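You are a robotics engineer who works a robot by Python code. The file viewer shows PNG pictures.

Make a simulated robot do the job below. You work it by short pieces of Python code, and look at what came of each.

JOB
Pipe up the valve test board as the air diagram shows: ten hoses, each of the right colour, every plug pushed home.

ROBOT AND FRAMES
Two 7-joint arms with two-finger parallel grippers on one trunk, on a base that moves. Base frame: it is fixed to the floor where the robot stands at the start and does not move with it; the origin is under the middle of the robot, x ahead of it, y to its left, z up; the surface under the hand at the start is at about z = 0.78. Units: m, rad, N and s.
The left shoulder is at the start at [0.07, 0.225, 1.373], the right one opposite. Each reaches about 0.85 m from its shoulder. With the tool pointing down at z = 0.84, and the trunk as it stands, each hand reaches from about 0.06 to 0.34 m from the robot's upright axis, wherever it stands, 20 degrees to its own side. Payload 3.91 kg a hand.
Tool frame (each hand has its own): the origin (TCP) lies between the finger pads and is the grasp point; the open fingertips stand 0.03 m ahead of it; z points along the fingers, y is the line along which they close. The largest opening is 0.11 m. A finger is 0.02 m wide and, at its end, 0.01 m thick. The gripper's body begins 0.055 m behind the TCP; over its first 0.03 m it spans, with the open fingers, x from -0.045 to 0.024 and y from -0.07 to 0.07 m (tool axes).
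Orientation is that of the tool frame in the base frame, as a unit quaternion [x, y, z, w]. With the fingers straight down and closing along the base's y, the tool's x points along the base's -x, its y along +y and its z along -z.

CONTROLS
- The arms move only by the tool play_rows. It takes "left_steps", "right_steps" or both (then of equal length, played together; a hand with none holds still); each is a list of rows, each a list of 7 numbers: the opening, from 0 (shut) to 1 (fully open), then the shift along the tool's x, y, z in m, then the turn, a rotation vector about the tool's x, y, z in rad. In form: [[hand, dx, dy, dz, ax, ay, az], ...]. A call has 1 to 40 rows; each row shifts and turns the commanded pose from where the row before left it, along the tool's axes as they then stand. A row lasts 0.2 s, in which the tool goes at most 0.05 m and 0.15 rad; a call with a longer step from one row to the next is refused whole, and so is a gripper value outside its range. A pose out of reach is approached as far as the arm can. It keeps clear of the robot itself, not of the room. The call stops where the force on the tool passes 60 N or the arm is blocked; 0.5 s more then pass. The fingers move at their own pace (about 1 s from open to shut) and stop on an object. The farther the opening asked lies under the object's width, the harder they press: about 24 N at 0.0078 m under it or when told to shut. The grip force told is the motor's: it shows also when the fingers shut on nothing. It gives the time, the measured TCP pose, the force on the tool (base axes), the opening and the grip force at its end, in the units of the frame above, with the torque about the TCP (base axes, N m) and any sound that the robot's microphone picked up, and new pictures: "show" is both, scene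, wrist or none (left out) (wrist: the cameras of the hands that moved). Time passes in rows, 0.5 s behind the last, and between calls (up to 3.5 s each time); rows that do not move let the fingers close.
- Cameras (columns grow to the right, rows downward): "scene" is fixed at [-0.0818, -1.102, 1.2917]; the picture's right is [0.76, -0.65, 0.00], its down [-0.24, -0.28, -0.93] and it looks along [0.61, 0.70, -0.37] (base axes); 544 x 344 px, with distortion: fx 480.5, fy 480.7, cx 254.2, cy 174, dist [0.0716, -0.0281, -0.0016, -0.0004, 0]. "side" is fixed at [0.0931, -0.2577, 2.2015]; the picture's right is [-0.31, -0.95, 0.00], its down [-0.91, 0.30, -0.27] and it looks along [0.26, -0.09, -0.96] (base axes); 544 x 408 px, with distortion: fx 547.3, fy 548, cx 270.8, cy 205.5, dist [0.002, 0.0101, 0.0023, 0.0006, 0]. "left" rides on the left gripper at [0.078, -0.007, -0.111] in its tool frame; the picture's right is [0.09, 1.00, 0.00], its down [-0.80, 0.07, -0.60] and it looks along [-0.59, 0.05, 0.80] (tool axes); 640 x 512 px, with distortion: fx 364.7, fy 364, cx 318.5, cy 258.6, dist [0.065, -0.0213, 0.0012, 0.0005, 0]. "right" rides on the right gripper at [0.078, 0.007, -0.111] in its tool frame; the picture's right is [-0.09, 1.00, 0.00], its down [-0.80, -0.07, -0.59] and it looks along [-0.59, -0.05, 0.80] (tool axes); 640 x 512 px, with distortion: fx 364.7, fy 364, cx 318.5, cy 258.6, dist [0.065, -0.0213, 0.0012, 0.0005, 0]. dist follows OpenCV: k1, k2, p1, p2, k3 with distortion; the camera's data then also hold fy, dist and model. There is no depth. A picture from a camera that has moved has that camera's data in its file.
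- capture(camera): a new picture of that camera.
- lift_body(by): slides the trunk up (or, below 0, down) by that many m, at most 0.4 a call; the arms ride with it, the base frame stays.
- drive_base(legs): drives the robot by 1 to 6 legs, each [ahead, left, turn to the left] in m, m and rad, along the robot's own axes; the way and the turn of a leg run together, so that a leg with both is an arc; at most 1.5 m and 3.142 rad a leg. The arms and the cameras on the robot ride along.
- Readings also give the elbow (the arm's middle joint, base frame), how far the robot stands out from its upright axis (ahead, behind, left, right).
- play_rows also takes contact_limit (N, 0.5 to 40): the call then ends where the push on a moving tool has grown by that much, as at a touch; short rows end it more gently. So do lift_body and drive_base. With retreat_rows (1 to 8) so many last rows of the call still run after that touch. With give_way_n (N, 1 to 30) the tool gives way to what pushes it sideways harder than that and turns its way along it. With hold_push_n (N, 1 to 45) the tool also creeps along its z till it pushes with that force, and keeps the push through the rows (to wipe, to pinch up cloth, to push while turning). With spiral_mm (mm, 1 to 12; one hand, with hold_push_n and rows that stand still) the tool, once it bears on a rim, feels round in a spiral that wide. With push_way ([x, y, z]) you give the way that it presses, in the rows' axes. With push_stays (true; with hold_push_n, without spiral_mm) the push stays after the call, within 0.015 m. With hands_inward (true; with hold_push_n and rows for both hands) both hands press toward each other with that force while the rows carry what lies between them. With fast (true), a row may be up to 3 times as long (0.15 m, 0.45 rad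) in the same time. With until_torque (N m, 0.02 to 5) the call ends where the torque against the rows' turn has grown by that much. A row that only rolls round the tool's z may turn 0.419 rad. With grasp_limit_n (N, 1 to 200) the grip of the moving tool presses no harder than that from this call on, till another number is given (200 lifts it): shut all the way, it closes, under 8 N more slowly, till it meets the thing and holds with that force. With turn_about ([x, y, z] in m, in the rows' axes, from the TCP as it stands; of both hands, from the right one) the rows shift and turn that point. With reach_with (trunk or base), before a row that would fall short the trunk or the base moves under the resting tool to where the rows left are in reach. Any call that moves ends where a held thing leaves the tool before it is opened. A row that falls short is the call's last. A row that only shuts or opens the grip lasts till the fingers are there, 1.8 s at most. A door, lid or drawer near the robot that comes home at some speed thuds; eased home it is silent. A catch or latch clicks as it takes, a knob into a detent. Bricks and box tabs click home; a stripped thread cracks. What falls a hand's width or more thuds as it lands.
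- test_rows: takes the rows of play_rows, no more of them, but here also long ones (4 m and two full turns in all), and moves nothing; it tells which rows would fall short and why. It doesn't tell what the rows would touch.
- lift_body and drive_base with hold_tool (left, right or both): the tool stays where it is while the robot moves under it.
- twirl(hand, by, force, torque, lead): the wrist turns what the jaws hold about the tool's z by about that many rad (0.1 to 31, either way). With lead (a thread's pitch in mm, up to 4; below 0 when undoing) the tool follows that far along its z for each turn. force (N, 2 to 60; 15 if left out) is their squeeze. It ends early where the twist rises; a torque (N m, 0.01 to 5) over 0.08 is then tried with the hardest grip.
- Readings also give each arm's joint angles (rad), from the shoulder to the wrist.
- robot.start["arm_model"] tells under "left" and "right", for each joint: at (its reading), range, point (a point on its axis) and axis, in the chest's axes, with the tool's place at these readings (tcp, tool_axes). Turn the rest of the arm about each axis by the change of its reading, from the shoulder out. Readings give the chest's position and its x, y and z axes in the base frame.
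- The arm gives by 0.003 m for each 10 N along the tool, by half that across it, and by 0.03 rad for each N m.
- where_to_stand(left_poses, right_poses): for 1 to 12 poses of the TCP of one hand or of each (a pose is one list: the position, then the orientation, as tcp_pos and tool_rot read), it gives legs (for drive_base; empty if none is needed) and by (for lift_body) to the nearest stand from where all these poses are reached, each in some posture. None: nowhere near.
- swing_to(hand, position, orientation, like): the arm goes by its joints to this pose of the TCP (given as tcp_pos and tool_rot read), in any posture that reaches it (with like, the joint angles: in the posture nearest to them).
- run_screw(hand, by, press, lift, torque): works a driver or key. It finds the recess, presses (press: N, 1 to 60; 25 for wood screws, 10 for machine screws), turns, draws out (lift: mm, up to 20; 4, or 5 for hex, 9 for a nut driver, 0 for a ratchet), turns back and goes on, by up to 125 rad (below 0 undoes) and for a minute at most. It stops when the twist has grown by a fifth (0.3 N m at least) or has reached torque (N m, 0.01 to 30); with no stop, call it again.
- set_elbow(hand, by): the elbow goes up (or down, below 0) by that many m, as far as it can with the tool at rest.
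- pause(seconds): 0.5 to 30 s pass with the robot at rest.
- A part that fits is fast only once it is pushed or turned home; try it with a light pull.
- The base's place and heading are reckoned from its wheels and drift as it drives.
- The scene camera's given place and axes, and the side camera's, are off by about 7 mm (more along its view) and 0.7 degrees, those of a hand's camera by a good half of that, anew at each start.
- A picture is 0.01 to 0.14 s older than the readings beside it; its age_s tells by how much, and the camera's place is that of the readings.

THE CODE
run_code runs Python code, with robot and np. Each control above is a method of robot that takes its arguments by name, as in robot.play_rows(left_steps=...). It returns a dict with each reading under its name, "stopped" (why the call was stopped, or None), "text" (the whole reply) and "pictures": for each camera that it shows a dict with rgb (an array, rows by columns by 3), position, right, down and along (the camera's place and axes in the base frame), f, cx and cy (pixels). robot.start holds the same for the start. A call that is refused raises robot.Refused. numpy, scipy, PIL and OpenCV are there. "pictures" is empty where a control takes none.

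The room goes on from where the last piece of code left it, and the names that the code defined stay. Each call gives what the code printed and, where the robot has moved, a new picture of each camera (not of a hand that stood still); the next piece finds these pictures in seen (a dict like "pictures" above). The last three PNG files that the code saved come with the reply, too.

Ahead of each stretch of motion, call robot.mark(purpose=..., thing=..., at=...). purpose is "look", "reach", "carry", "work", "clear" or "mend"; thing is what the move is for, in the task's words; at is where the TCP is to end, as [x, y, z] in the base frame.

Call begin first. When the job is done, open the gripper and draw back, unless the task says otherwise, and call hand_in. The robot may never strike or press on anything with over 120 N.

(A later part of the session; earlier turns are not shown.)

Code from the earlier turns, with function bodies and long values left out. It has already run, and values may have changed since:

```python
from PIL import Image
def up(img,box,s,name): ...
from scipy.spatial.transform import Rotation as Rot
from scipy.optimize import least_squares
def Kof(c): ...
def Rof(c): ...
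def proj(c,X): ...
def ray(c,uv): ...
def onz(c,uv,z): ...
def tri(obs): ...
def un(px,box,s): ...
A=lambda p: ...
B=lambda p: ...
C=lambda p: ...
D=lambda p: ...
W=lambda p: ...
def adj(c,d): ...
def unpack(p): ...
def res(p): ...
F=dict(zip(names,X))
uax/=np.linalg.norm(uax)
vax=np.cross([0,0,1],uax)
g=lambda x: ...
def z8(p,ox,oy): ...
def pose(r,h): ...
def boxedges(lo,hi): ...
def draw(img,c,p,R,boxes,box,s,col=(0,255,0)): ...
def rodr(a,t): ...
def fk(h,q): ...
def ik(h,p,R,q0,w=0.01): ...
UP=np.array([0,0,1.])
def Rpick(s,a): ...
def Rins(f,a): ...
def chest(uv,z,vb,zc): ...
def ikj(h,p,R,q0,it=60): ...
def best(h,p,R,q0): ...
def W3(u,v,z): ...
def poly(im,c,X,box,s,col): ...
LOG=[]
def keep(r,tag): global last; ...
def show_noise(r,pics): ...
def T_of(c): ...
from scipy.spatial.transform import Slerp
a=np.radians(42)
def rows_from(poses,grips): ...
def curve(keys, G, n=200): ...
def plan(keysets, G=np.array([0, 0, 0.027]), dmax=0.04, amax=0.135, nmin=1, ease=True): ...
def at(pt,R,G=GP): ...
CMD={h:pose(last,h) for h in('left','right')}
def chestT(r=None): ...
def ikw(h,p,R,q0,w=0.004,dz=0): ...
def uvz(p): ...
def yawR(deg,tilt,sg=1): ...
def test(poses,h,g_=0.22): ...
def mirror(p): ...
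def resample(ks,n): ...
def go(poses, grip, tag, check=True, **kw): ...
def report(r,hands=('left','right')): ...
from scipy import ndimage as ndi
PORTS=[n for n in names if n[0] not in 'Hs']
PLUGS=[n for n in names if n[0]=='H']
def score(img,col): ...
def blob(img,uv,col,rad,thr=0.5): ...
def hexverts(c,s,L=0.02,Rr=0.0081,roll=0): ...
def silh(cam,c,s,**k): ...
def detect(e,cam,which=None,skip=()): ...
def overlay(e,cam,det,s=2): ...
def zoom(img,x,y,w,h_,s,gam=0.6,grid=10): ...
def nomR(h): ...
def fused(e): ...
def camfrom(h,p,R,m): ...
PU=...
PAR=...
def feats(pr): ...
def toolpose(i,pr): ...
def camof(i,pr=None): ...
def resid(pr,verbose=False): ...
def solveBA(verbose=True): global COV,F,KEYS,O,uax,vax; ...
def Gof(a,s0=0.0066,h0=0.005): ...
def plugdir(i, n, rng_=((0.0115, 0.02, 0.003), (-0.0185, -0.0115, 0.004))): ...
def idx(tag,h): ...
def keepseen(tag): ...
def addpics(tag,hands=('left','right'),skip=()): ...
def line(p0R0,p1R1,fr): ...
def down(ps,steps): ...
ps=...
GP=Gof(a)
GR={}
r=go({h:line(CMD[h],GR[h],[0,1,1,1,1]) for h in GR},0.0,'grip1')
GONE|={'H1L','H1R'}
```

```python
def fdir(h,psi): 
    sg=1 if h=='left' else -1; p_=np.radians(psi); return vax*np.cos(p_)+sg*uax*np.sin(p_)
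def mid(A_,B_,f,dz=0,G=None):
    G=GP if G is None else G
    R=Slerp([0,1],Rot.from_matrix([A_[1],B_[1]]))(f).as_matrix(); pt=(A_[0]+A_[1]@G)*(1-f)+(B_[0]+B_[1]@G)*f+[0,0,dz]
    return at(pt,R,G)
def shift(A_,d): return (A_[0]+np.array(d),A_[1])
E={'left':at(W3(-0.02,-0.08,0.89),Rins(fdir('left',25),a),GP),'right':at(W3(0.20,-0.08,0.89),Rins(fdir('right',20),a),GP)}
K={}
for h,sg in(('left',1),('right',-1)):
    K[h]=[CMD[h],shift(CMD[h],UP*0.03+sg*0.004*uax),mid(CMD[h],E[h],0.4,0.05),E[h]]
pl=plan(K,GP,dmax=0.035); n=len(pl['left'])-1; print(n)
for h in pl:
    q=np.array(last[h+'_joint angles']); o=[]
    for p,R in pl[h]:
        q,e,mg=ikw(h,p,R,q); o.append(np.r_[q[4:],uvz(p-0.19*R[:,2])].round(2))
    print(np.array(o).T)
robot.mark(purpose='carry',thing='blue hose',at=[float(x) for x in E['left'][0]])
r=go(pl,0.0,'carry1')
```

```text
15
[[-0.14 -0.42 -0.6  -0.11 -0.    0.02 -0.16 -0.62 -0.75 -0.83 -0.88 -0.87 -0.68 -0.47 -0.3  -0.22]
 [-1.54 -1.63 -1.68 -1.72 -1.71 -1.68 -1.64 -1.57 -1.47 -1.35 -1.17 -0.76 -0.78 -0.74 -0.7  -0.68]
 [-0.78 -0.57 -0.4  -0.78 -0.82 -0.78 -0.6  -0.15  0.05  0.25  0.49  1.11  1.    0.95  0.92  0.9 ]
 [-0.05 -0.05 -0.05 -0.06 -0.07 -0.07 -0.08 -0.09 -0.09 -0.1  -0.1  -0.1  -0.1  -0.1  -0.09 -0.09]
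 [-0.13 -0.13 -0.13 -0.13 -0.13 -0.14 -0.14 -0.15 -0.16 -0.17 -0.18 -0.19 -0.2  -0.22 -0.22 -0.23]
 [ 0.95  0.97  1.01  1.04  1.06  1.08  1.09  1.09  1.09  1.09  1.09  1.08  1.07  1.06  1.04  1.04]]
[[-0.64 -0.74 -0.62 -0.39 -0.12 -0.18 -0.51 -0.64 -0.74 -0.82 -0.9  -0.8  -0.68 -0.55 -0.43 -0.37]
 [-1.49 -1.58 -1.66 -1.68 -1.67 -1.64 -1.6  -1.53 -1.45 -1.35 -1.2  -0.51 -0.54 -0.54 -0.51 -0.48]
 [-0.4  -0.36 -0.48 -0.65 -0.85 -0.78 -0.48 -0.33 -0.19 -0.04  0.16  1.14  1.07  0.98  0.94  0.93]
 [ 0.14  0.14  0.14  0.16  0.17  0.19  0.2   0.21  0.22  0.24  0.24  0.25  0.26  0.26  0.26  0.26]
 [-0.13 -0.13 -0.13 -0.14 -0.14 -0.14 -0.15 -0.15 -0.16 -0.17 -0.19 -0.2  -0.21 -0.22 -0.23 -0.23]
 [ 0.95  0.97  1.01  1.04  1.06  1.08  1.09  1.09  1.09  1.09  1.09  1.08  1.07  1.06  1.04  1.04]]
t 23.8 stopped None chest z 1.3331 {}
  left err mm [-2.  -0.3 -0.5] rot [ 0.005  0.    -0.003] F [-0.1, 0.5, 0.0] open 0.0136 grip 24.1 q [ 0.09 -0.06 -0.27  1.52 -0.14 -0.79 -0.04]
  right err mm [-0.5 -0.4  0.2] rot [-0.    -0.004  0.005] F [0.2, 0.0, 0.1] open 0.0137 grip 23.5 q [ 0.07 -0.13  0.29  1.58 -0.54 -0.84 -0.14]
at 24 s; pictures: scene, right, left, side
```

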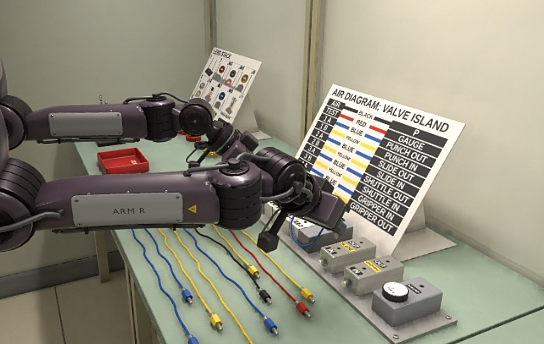

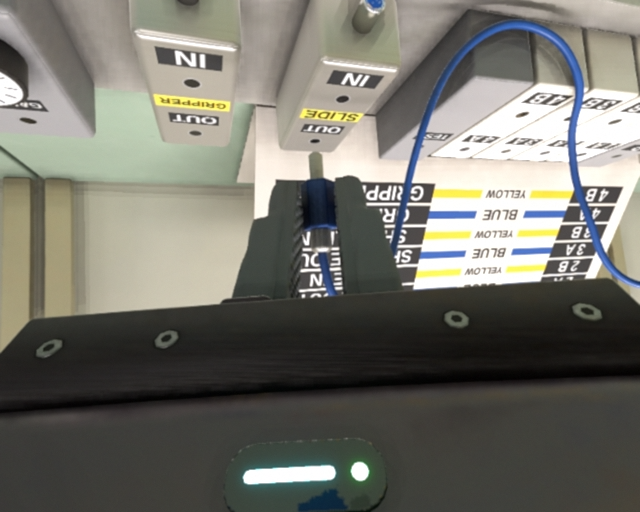

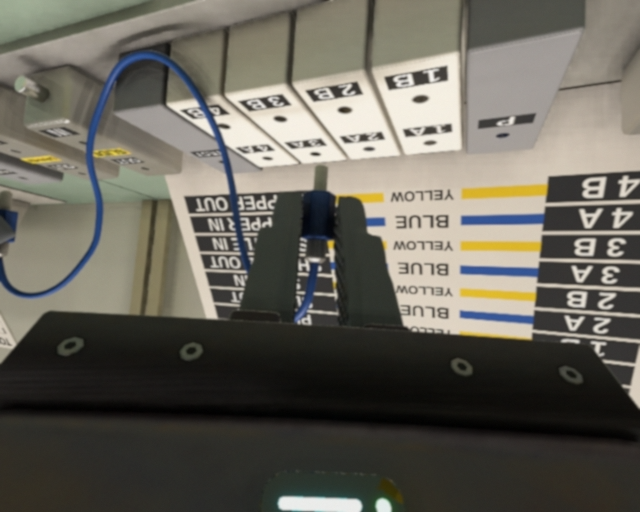

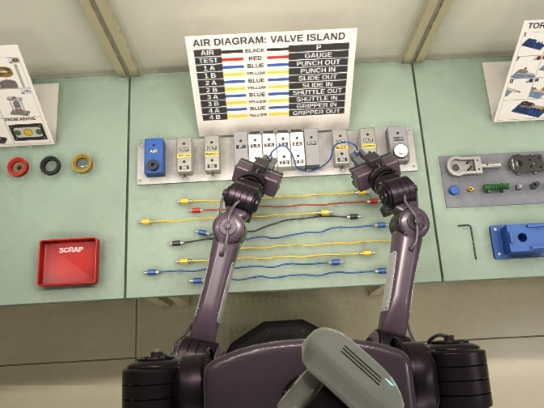

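```python
addpics('grip1',skip=('H3R',)); addpics('carry1',skip=PLUGS); solveBA(True)
cs,cc=camof(3),camof(0)
for n,p1,p2 in[('TL',(260,65),(533,55)),('TR',(950,31),(1062,217)),('BL',(316,464),(337,440))]:
    X_,e_=tri([(cs,A(p1)),(cc,C(p2))]); print(n,uvz(X_),e_)
ims=[overlay(LOG[i],None,LOG[i]['det'],2)[:600] for i in(idx('carry1','left'),idx('carry1','right'))]
Image.fromarray(np.vstack(ims)).save('a.png')
Image.fromarray(np.hstack([zoom(seen['left']['rgb'],262,150,106,130,6),zoom(seen['right']['rgb'],265,140,106,130,6)])).save('b.png')
```

```text
29 left {'C1I': (0.5, -0.1), 'C2I': (0.2, -0.6), 'H2L': (1.3, -0.8), 'H3L': (1.7, -0.6), 'H6L': (2.0, -0.7)}
28 right {'C4I': (1.6, 0.6), 'H6R': (1.7, 1.2)}
32 left {'1A': (0.4, -0.8), '1B': (0.6, -1.0), '2A': (0.2, -0.7), '2B': (0.1, -0.9), '3A': (-0.1, -0.7), '3B': (-0.0, -1.0), '4A': (-0.3, -0.7), 'C3O': (-0.7, -0.8), 'C4O': (-0.8, -0.8), 'GAUGE': (-1.1, -1.0), 'P': (0.5, -0.6)}
31 right {'2A': (1.3, -0.0), '2B': (1.8, -0.3), '3A': (1.0, 0.0), '4A': (1.0, -0.0), '4B': (1.6, -0.3), 'C3I': (0.6, -0.5), 'C3O': (0.5, -0.2), 'C4I': (0.4, -0.6), 'C4O': (0.3, -0.2), 'GAUGE': (0.2, -0.3), 'P': (1.6, 0.0)}
0 start scene 25 rms 0.23 max H1R 0.64 [0.]
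1 start right 15 rms 0.2 max H3L 0.61 [-0.1 -0.3 -1.1 -1.   1.5 -1. ]
2 start left 7 rms 0.15 max H2L 0.35 [ 0.1  0.4  0.1  0.8 -0.5  0.9]
3 start side 31 rms 0.12 max H10L 0.4 [0.]
6 drive right 4 rms 0.2 max H7R 0.4 [ 0.2 -0.7 -0.4  0.6 -0.9 -0.1]
7 drive left 7 rms 0.29 max H6R 0.79 [ 0.3 -0.1 -0.6  0.1 -0.2 -1. ]
8 drive side 37 rms 0.12 max H10L 0.37 [0.]
10 swing right 5 rms 0.18 max H7R 0.35 [-0.1 -0.   0.9 -0.   1.3  0.9]
14 hov1 right 4 rms 0.13 max H1R 0.28 [-1.1  0.2 -0.3  0.4  0.9 -0.4]
15 hov1 left 10 rms 0.15 max H2L 0.48 [ 0.1 -0.   0.3  0.6  0.4 -0.3]
21 lift right 4 rms 0.18 max H7R 0.36 [ 0.   0.7  0.2  0.3 -0.2  0. ]
22 lift left 8 rms 0.09 max H6L 0.23 [ 0.1  0.3  0.5  0.5 -0.2  0.1]
25 down1 right 3 rms 0.19 max H1R 0.45 [ 0.   0.2  0.4  0.6  0.  -1. ]
26 down1 left 6 rms 0.17 max H3L 0.35 [-0.4  0.1 -0.4 -0.1  0.  -0.5]
28 grip1 right 2 rms 0.07 max H6R 0.12 [ 0.4 -0.3 -0.  -0.2 -0.2  0.7]
29 grip1 left 5 rms 0.14 max H2L 0.33 [-0.4 -0.2  0.3 -0.4  0.4  0.8]
31 carry1 right 11 rms 0.07 max 3A 0.16 [ 0.2 -0.3 -0.1 -0.4  0.5 -0.8]
32 carry1 left 11 rms 0.06 max GAUGE 0.12 [ 0.2 -0.   0.  -0.9 -0.2  0.5]
left fingers [-0.1 -0.2 -0.1 -0.2  0.2 -0.2 -0.5 -0.1 -0.   0.7  0.5  0.1]
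right fingers [ 0.  -0.4  0.1 -0.  -0.1 -0.1 -0.2 -0.1  0.   0.   0.1  0.5]
scene fingers [-0.6  0.4  0.2 -0.3 -0.  -1. ]
mL [ 0.0008  0.0004  0.0031 -0.0004 -0.0073 -0.0001] +- [0.0003 0.0002 0.0004 0.0011 0.0013 0.001 ]
mR [-0.0071 -0.0012  0.0019 -0.0059  0.0042  0.0026] +- [0.0003 0.0002 0.0004 0.0012 0.0015 0.0011]
side [ 0.0011  0.0059  0.0059  0.0004 -0.0023  0.0012] +- [0.0044 0.0037 0.0022 0.0024 0.0031 0.0011]
scene [-0.0066  0.0116 -0.0023 -0.0038 -0.0025 -0.0061] +- [0.0013 0.001  0.0013 0.001  0.0015 0.0009]
odo [ 0.0016  0.0058 -0.0039] +- [0.0009 0.001  0.0018]
board [ 0.6481 -0.4462 -0.2644  0.8261] +- [0.0003 0.0002 0.0007 0.0005]
us [0.3329 0.2506 0.1753 0.0962 0.0571 0.019  0.0522] +- [0.0004 0.0003 0.0002 0.0002 0.0001 0.0001 0.0001]
zp [0.787] +- [0.0005]
fing [0.0293 0.0094 0.001 ] +- [0.0005 0.0001 0.0001]
TL [-0.2122  0.1867  1.0466] [array([-0. ,  0.1]), array([ 0.1, -0. ])]
TR [0.2079 0.1877 1.0454] [array([-0.1,  0.2]), array([ 0.3, -0.2])]
BL [-0.2093  0.0391  0.8024] [array([ 0.9, -2.9]), array([-3. ,  1.1])]
at 24 s; pictures: a.png, b.png
```

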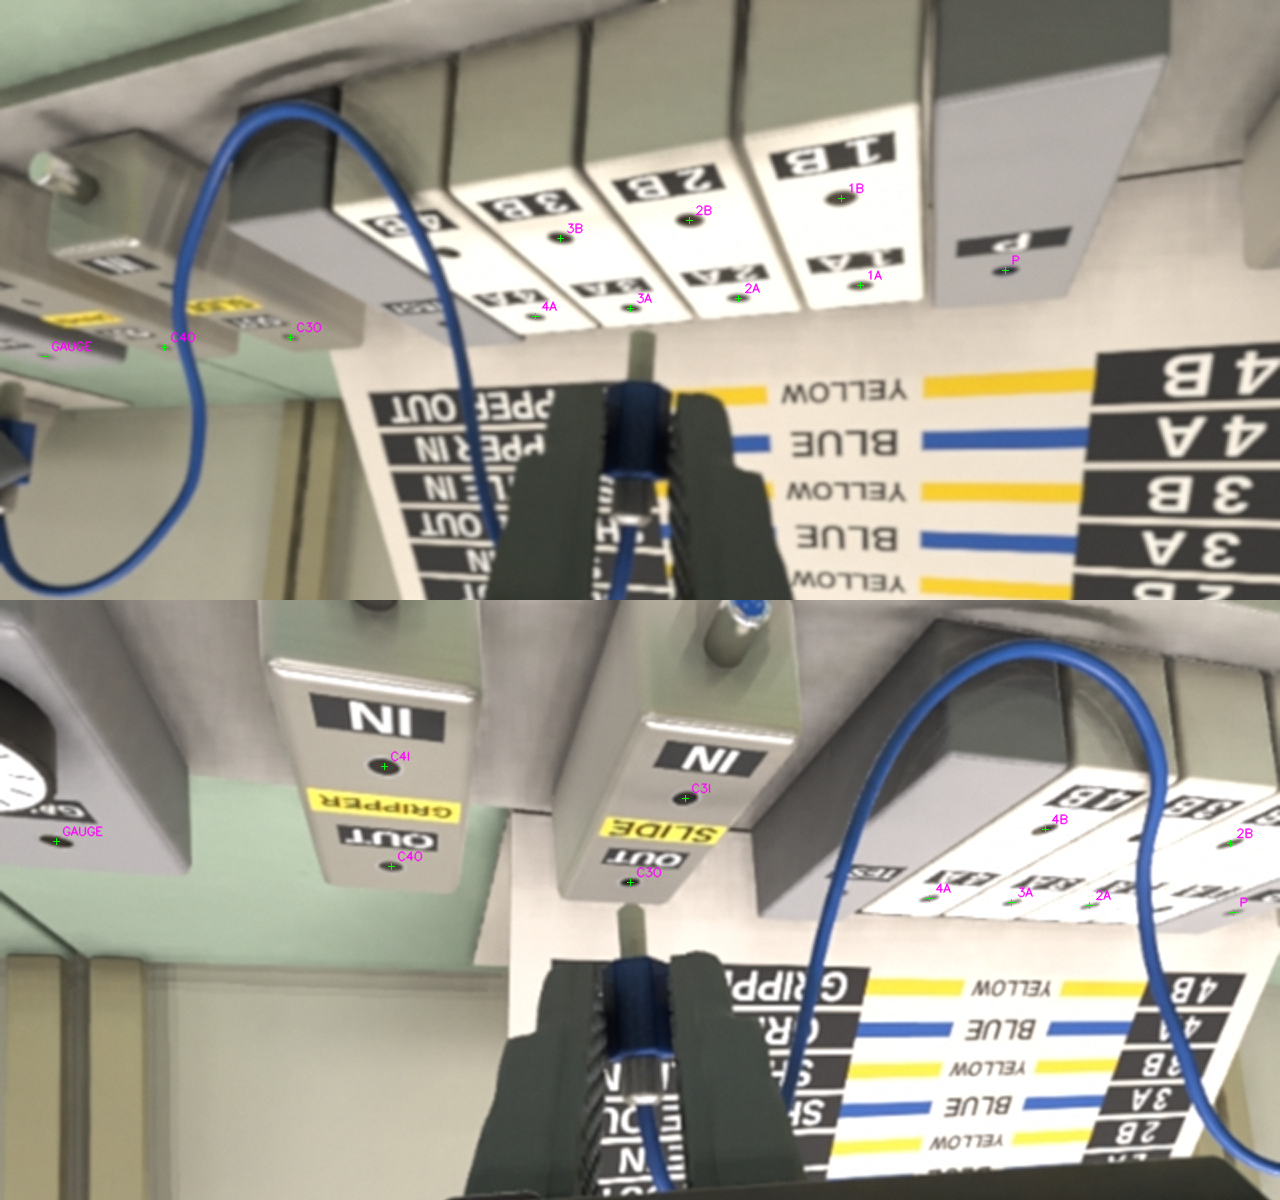

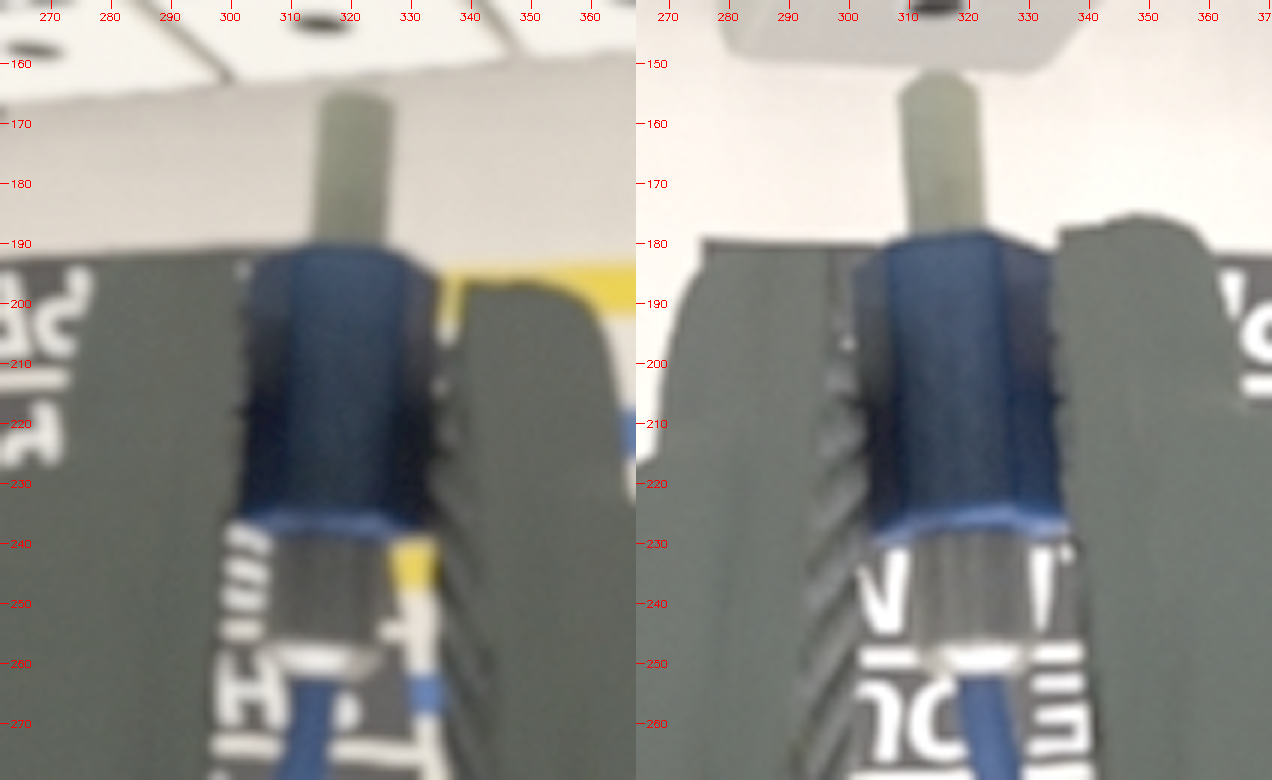

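```python
LB,LS,RF=0.0095,0.013,0.00585   # half body, stem, half across flats
def edge_s(img,c,p,R,cen,st,ht,col):
    ts=np.linspace(-0.016,0.016,129); sc_=score(img,col).astype(np.float32); pr=[]
    for y in(-0.0015,0,0.0015):
        U=proj(c,p+(cen+np.outer(ts,st)+RF*ht+[0,y,0])@R.T); pr.append(ndi.map_coordinates(sc_,[U[:,1],U[:,0]],order=1))
    pr=np.mean(pr,0); ins=np.median(pr[np.abs(ts)<0.005]); out=[]
    for sgn in(-1,1):
        o=np.median(pr[ts*sgn>0.013]); th=(ins+o)/2; k=64
        while 0<k<128 and pr[k]>th: k+=sgn
        f=(pr[k-sgn]-th)/(pr[k-sgn]-pr[k]); out.append(ts[k-sgn]+f*(ts[k]-ts[k-sgn]))
    return out
HAND={}
def inhand(tag,h,col):
    i=idx(tag,h); p,R=toolpose(i,PAR); c=camof(i)
    ht=R.T@UP; ht[1]=0; ht/=np.linalg.norm(ht); st=np.array([-ht[2],0,ht[0]])
    cen=GP.copy(); cen=cen+ht*(PAR['zp'][0]-(p+R@cen)[2])
    e_=edge_s(LOG[i]['pic']['rgb'],c,p,R,cen,st,ht,col); cen=cen+st*np.mean(e_)
    cor=np.array([0.0097,0,PAR['fing'][0]])
    HAND[h]=(cen,st); print(h,'centre',cen,'len',round(e_[1]-e_[0],4),'tilt',np.degrees(np.arctan2(st[2],st[0])).round(2),'front margin mm',round(1000*(LB-(cor-cen)@st),2),'lower corner under axis mm',round(1000*(cen-cor*[-1,1,1])@ht,2))
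for h in('left','right'): inhand('grip1',h,'blue')
def over(h,pt,psi,lift=0.0):
    # tool pose with the plug upright, its body's face `lift` above pt
    cen,st=HAND[h]; R=Rins(fdir(h,psi),np.arctan2(st[2],st[0])); return (np.array(pt)+UP*(LB+lift)-R@cen,R)
def atp(h,u,v,z,psi): return over(h,W3(u,v,z-LB),psi)
for h in CMD: CMD[h]=toolpose(idx('carry1',h),PAR)
PSI={'left':22,'right':18}; TG={'left':'2A','right':'C3O'}
K={'left':[CMD['left']]+[atp('left',*w,22) for w in[(-0.05,-0.045,0.925),(-0.04,0.04,0.915),(-0.02,0.037,0.875)]]+[over('left',F['2A'],22,LS+0.005)],
   'right':[CMD['right']]+[atp('right',*w,18) for w in[(0.215,-0.045,0.925),(0.195,0.04,0.915),(0.175,0.037,0.875)]]+[over('right',F['C3O'],18,LS+0.005)]}
pl=plan(K,GP,dmax=0.018); print(len(pl['left']))
robot.mark(purpose='carry',thing='blue hose to 2A and SLIDE OUT',at=[float(x) for x in K['left'][-1][0]])
r=go(pl,0.0,'over1')
```

```text
left centre [-0.0009  0.      0.0295] len 0.0205 tilt 42.01 front margin mm 1.73 lower corner under axis mm 5.73
right centre [-0.0023  0.      0.0292] len 0.0207 tilt 41.71 front margin mm 0.45 lower corner under axis mm 5.08
17
t 27.5 stopped None chest z 1.3331 {}
  left err mm [0.9 0.2 0.3] rot [-0.004  0.003 -0.007] F [0.3, -1.0, -0.4] open 0.0136 grip 24.2 q [ 0.39 -0.12 -0.23  1.05 -0.11 -0.61 -0.04]
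  right err mm [-0.1  3.   1.1] rot [-0.001 -0.002  0.002] F [0.7, -0.3, 0.1] open 0.0137 grip 23.8 q [ 0.3  -0.07  0.14  1.18 -0.3  -0.67 -0.18]
at 27 s; pictures: scene, right, left, side
```

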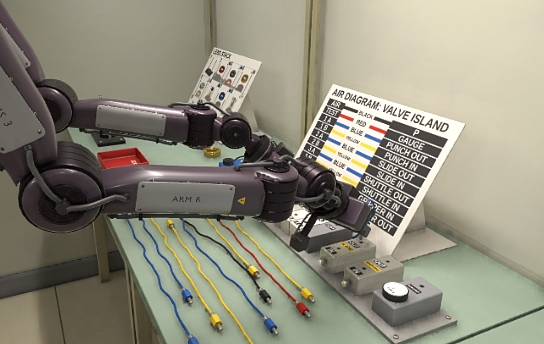

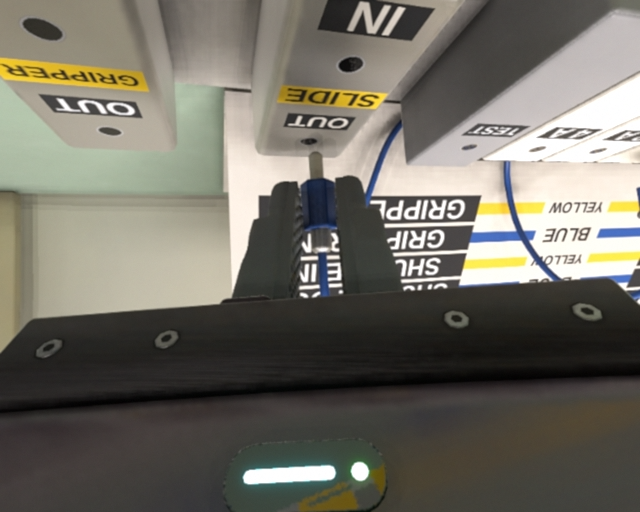

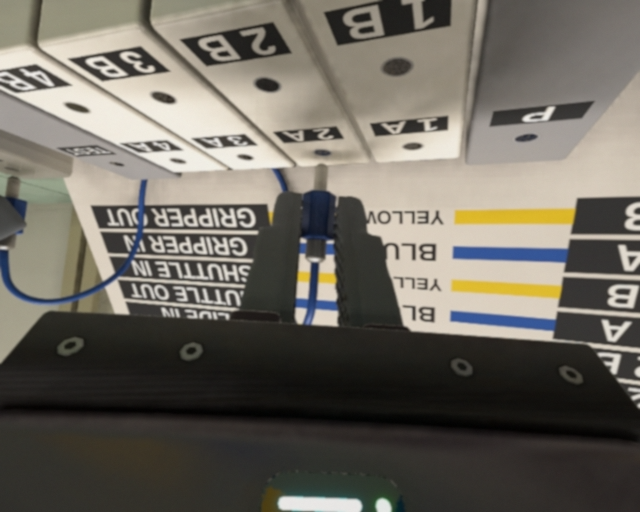

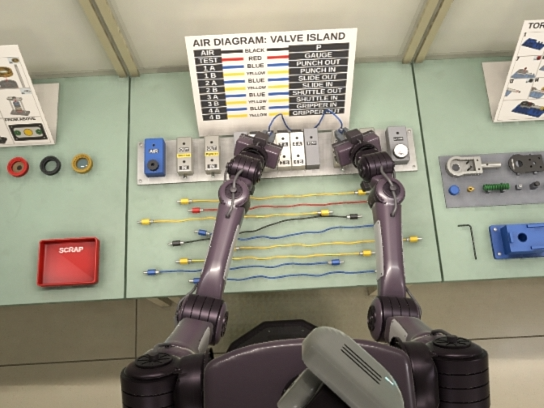

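```python
def locate(tag,h,which=None,skip=(),quiet=False):
    i=idx(tag,h); e=LOG[i]; k='d%d'%i; PAR[k]=np.zeros(6)
    for it in range(2):
        det=detect(e,camof(i),which=which,skip=set(skip)|GONE); ns=list(det)
        if not ns: break
        Xs=np.array([F[n] for n in ns]); U=np.array([det[n] for n in ns]); sg=np.array([0.25 if n in PU else 0.8 for n in ns])[:,None]
        def f(d):
            PAR[k]=d; return np.r_[((proj(camof(i),Xs)-U)/sg).ravel(),d/np.r_[[0.0006]*3,[0.0018]*3]]
        s=least_squares(f,np.zeros(6),loss='soft_l1',x_scale=0.001); PAR[k]=s.x
    e['det']=det; tp=toolpose(i,PAR)
    if not quiet: print(h,'seen',{n:tuple(np.round(det[n]-proj(camof(i),F[n])[0],1).tolist()) for n in ns},'d',(PAR[k]*1000).round(1))
    e['d']=PAR[k]; 
    return tp
def stemview(tag,h,port=None,s=6):
    i=idx(tag,h); c=camof(i); p,R=toolpose(i,PAR); cen,st=HAND[h]; x0,y0=(262,130) if h=='left' else(265,120)
    im=zoom(LOG[i]['pic']['rgb'],x0,y0,106,140,s,gam=0.7); ht=np.array([st[2],0,-st[0]]); Y=np.array([0,1.,0]); th=np.linspace(0,2*np.pi,25)
    for t,rr,col in((LB+LS,0.0028,(0,255,0)),(LB,0.0068,(0,255,0)),(-LB,0.0068,(0,255,0))):
        poly(im,c,p+(cen+t*st+rr*(np.outer(np.cos(th),ht)+np.outer(np.sin(th),Y)))@R.T,(x0,y0),s,col)
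    if port: poly(im,c,F[port]+0.0035*(np.outer(np.cos(th),uax)+np.outer(np.sin(th),vax)),(x0,y0),s,(255,0,0))
    return im
def tipoff(h,tp,port):
    cen,st=HAND[h]; p,R=tp; d=p+R@(cen+st*(LB+LS))-F[port]; return np.array([d@uax,d@vax,d[2]])*1000
for h in CMD:
    CMD[h]=locate('over1',h,PORTS); print(h,'tip off mm',tipoff(h,CMD[h],TG[h]),'axis',CMD[h][1]@HAND[h][1])
Image.fromarray(np.hstack([stemview('over1',h,TG[h]) for h in('left','right')])).save('a.png')
i=idx('over1','left'); c=camof(i); im=zoom(LOG[i]['pic']['rgb'],0,140,80,130,7); p,R=CMD['right']; cen,st=HAND['right']
poly(im,c,p+np.array([cen+st*0.0225,cen-st*0.0195])@R.T,(0,140),7,(0,255,0)); Image.fromarray(im).save('b.png')
```

```text
left seen {'1A': (-0.1, -0.1), '1B': (0.2, 0.0), '2A': (0.0, 0.4), '2B': (0.1, -0.1), '3A': (0.0, -0.1), '3B': (-0.0, 0.0), '4A': (-0.4, -0.0), '4B': (-0.3, 0.1), 'C3O': (0.1, -0.1), 'P': (-0.1, -0.0), 'TEST': (1.5, 0.2)} d [-0.1 -0.3 -0.6  0.1  0.1  0.5]
left tip off mm [0.4757 1.2466 5.4369] axis [-0.0029 -0.0041 -1.    ]
right seen {'3A': (-0.1, 0.1), '4A': (0.3, -0.0), 'C3I': (-0.1, -0.1), 'C3O': (0.5, 0.0), 'C4I': (0.0, -0.0), 'C4O': (-0.1, 0.1), 'TEST': (-0.1, 0.1)} d [ 0.9 -0.3 -0.5  0.1  1.7 -0.5]
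right tip off mm [-2.3582  0.206   5.523 ] axis [ 0.0006 -0.0013 -1.    ]
at 27 s; pictures: a.png, b.png
```

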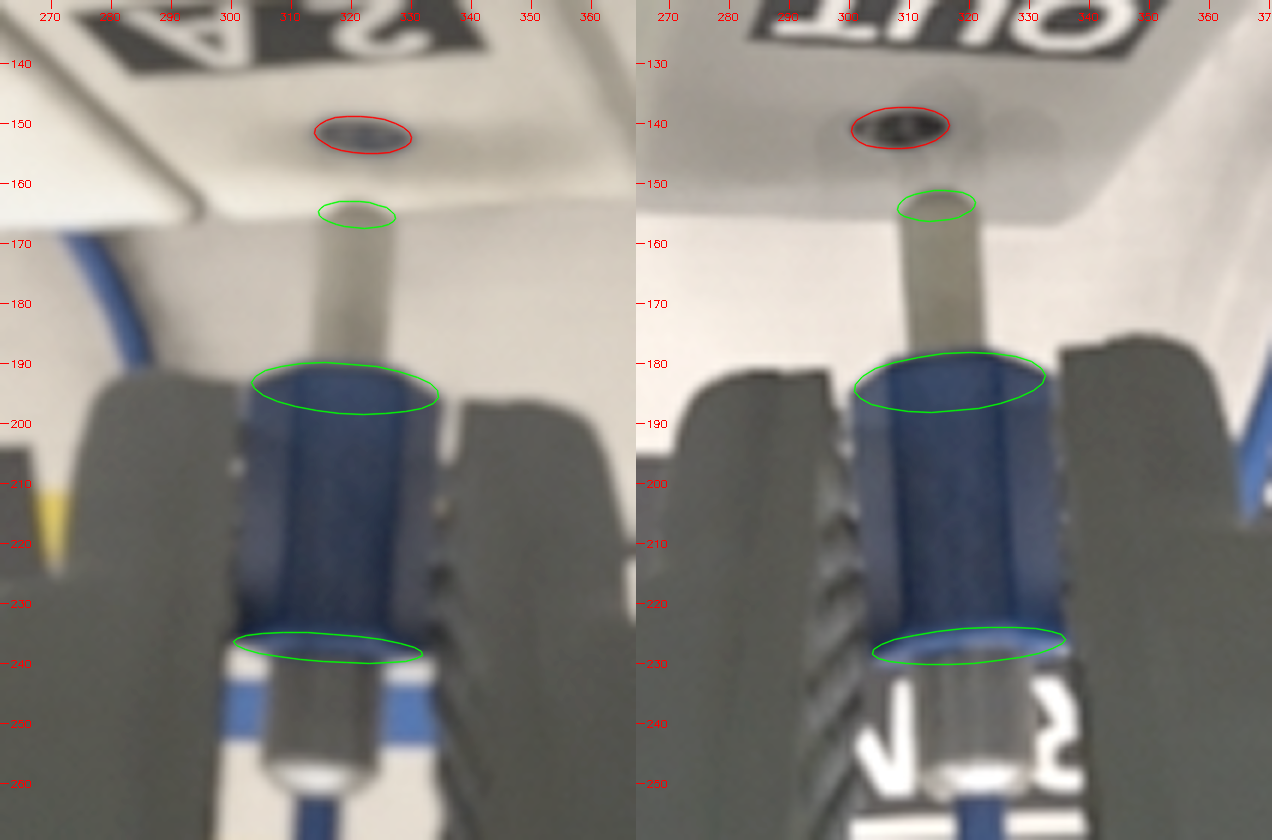

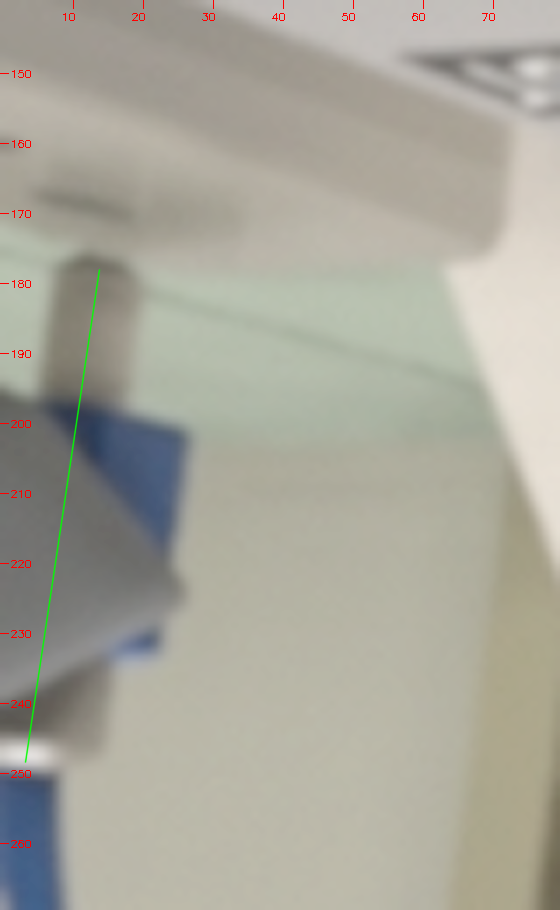

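```python
robot.mark(purpose='work',thing='blue hose plugs into 2A and SLIDE OUT',at=[float(x) for x in over('left',F['2A'],22)[0]])
ps={h:down([CMD[h],over(h,F[TG[h]],PSI[h],LS+0.003)],[0.002,0.002,0.002,0.002]) for h in CMD}
r=go(ps,0.0,'ins1a',contact_limit=6.0)
for h in CMD:
    tp=locate('ins1a',h,PORTS,skip=[TG[h]],quiet=True); print(h,'tip off mm',tipoff(h,tp,TG[h]))
Image.fromarray(np.hstack([stemview('ins1a',h,TG[h]) for h in('left','right')])).save('a.png')
```

```text
t 28.9 stopped None chest z 1.3335 {}
  left err mm [-1.4 -0.7  1.9] rot [-0.    -0.004  0.   ] F [-0.9, 0.6, 2.9] open 0.0136 grip 24.0 q [ 0.38 -0.12 -0.24  1.03 -0.09 -0.58 -0.05]
  right err mm [-1.   0.5  1.2] rot [ 0.004 -0.011 -0.004] F [0.8, 1.2, 2.4] open 0.0137 grip 23.6 q [ 0.31 -0.07  0.15  1.14 -0.31 -0.63 -0.19]
left tip off mm [-0.4593 -1.2327 -2.9933]
right tip off mm [ 0.224  -0.1452 -3.2684]
at 29 s; pictures: scene, right, left, side, a.png
```

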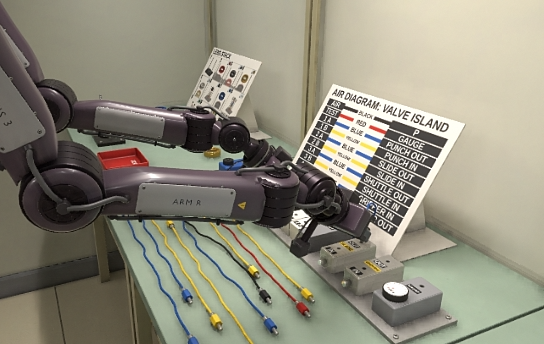

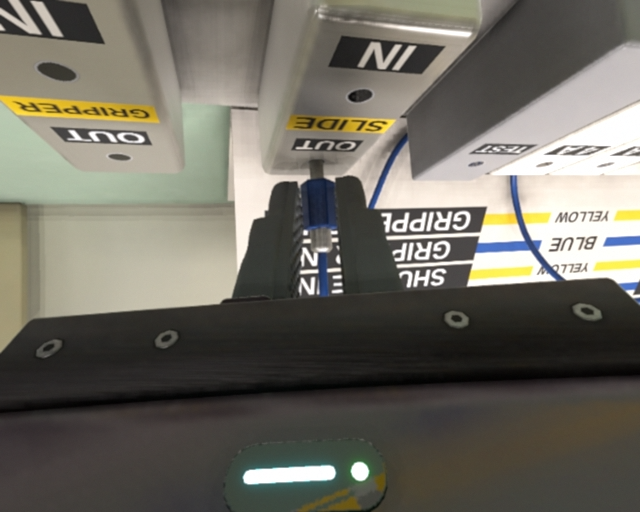

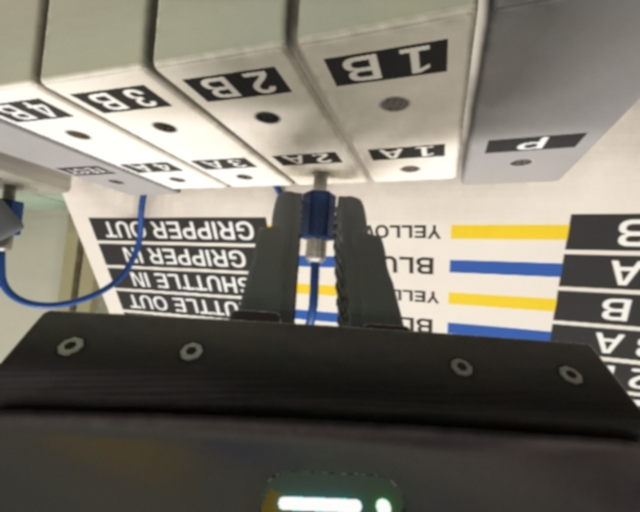

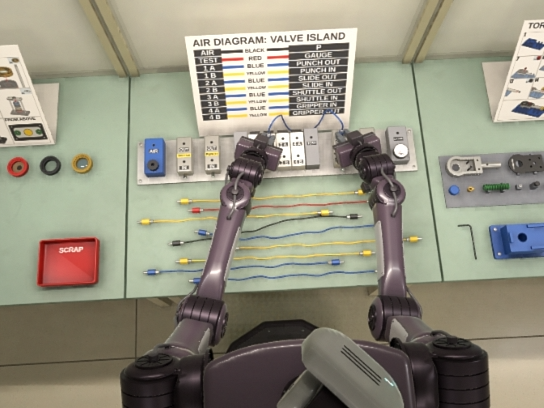

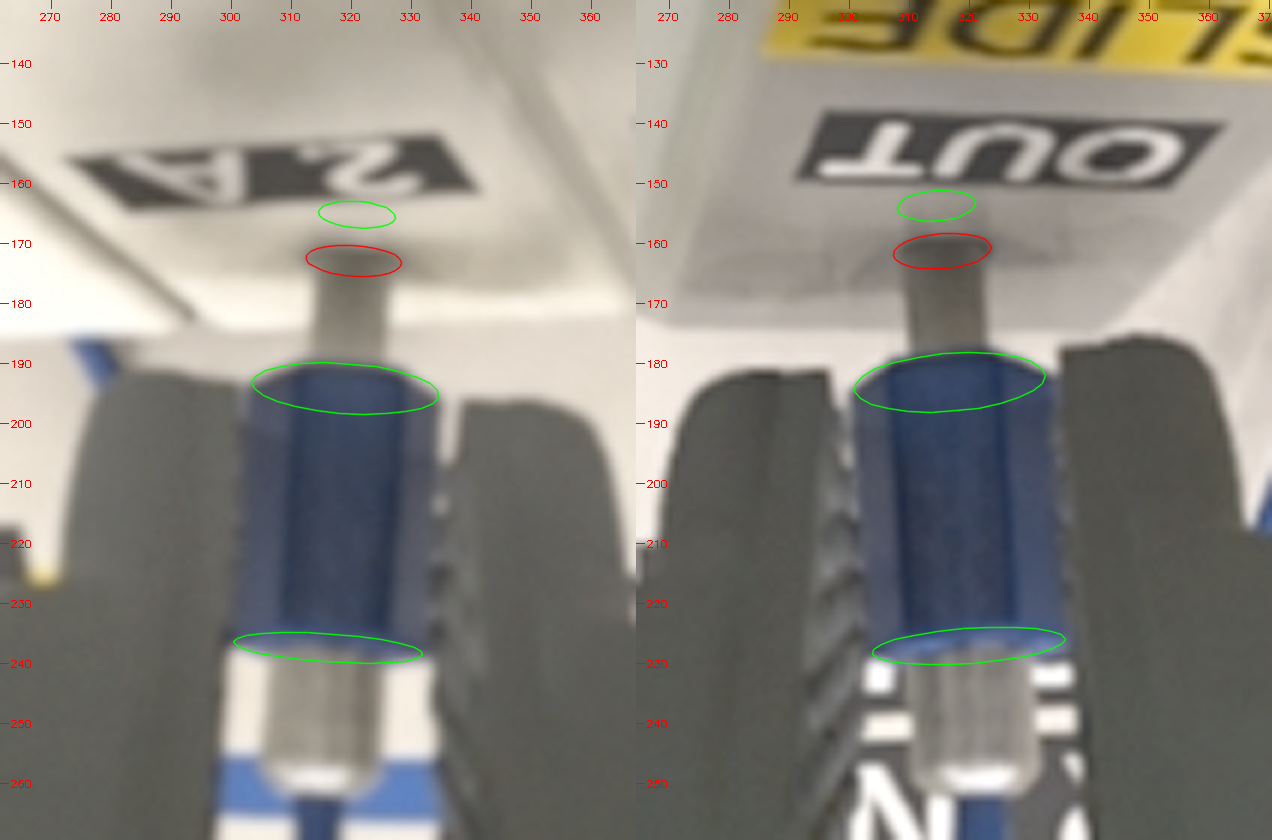

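```python
ps={h:down([CMD[h]],[0.0025,0.0025,0.002,0.002,0.0015,0.0015,0.001,0.001]) for h in CMD}
r=go(ps,0.0,'ins1b',contact_limit=14.0); print(r['text'][-400:])
for h in CMD:
    tp=locate('ins1b',h,PORTS,skip=[TG[h]],quiet=True); print(h,'tip off mm',tipoff(h,tp,TG[h]))
Image.fromarray(np.hstack([stemview('ins1b',h,TG[h]) for h in('left','right')])).save('a.png')
```

```text
t 31.0 stopped None chest z 1.3333 {'heard': 'snap, snap'}
  left err mm [-0.4  0.1  5.5] rot [-0.007 -0.015  0.002] F [-0.4, 0.4, 8.3] open 0.0136 grip 23.9 q [ 0.4  -0.12 -0.24  0.97 -0.09 -0.54 -0.05]
  right err mm [-0.9  0.6  5.9] rot [ 0.003 -0.017 -0.001] F [-2.0, 1.9, 8.7] open 0.0137 grip 24.0 q [ 0.32 -0.06  0.15  1.09 -0.31 -0.59 -0.2 ]
llow a turn about the tool's z of: [5.236, 0.0]
right joints allow a turn about the tool's z of: [0.349, -5.236]
trunk travel left (down, up): [-0.828, 0.112]
robot x, y, heading: [-0.0202, -0.2686, -0.269]
stands out: [0.706, 0.265, 0.286, 0.285]
chest position: [-0.0216, -0.2702, 1.3333]
chest axes: [[0.9654, -0.2607, -0.0012], [0.2607, 0.9654, -0.0001], [0.0012, -0.0002, 1.0]]
heard: snap, snap
left tip off mm [ -0.2216  -0.6775 -12.4299]
right tip off mm [  0.0567   0.2404 -12.7332]
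at 31 s; pictures: scene, right, left, side, a.png
```

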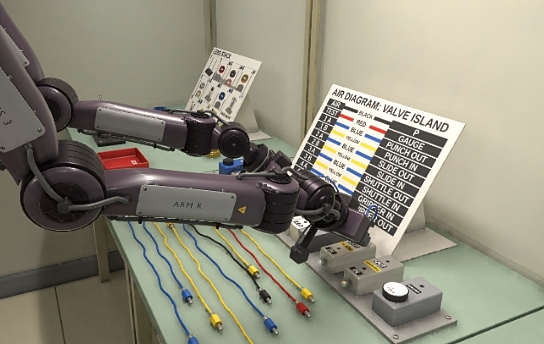

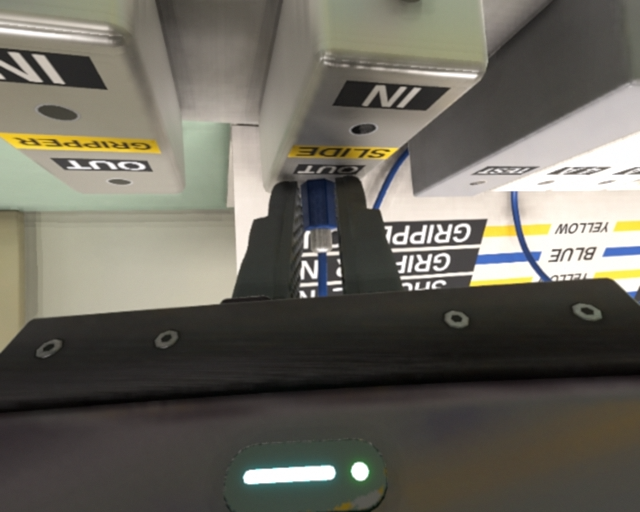

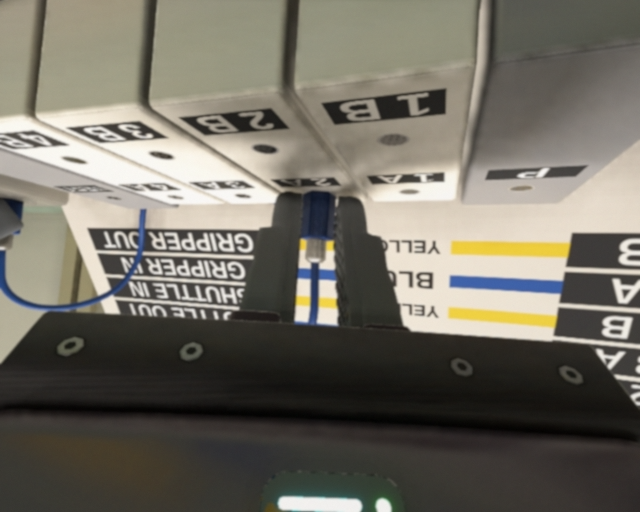

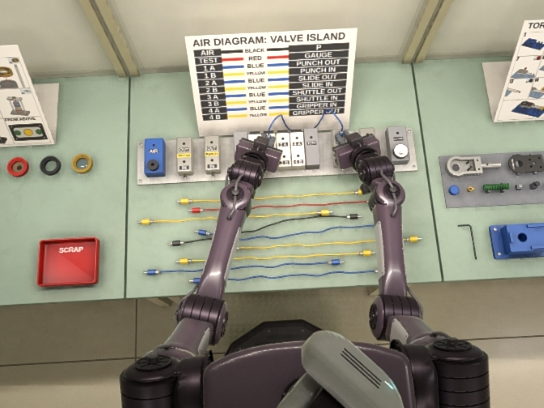

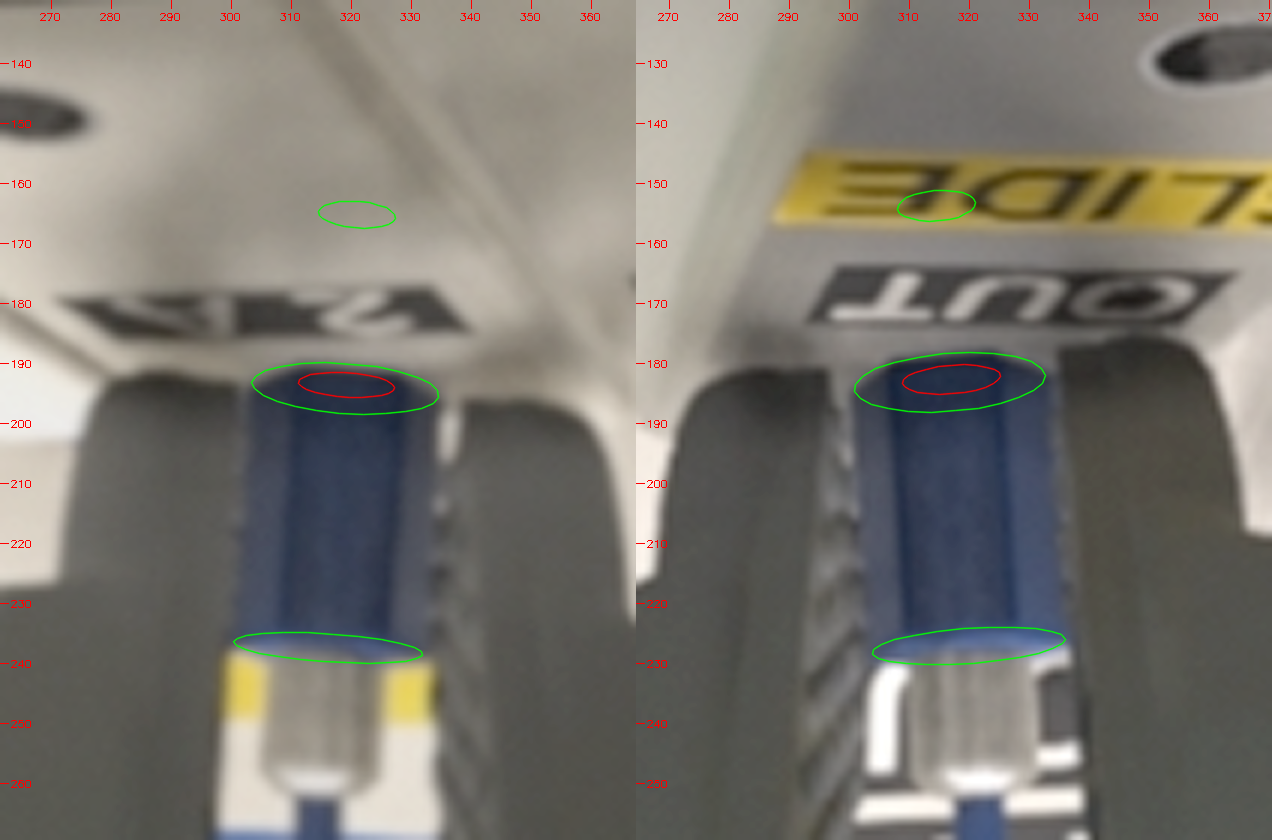

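```python
ps={h:down([CMD[h]],[-0.004,-0.003,-0.003,0,0]) for h in CMD}
r=go(ps,0.0,'pull1')
for h in CMD:
    tp=locate('pull1',h,PORTS,skip=[TG[h]],quiet=True); print(h,'tip off mm',tipoff(h,tp,TG[h]))
Image.fromarray(np.hstack([stemview('pull1',h,TG[h]) for h in('left','right')])).save('a.png')
```

```text
t 32.0 stopped None chest z 1.3321 {}
  left err mm [ 0.1 -0.3 -4.1] rot [ 0.007 -0.     0.003] F [1.4, -0.4, -5.9] open 0.0136 grip 24.3 q [ 0.38 -0.12 -0.24  1.01 -0.08 -0.57 -0.05]
  right err mm [-2.   0.3 -3.5] rot [ 0.005  0.006 -0.003] F [-1.4, 1.6, -8.2] open 0.0137 grip 24.2 q [ 0.31 -0.08  0.17  1.12 -0.3  -0.63 -0.22]
left tip off mm [ -0.2051  -0.7505 -12.4498]
right tip off mm [  0.1078  -0.1656 -12.5487]
at 32 s; pictures: scene, side, a.png
```

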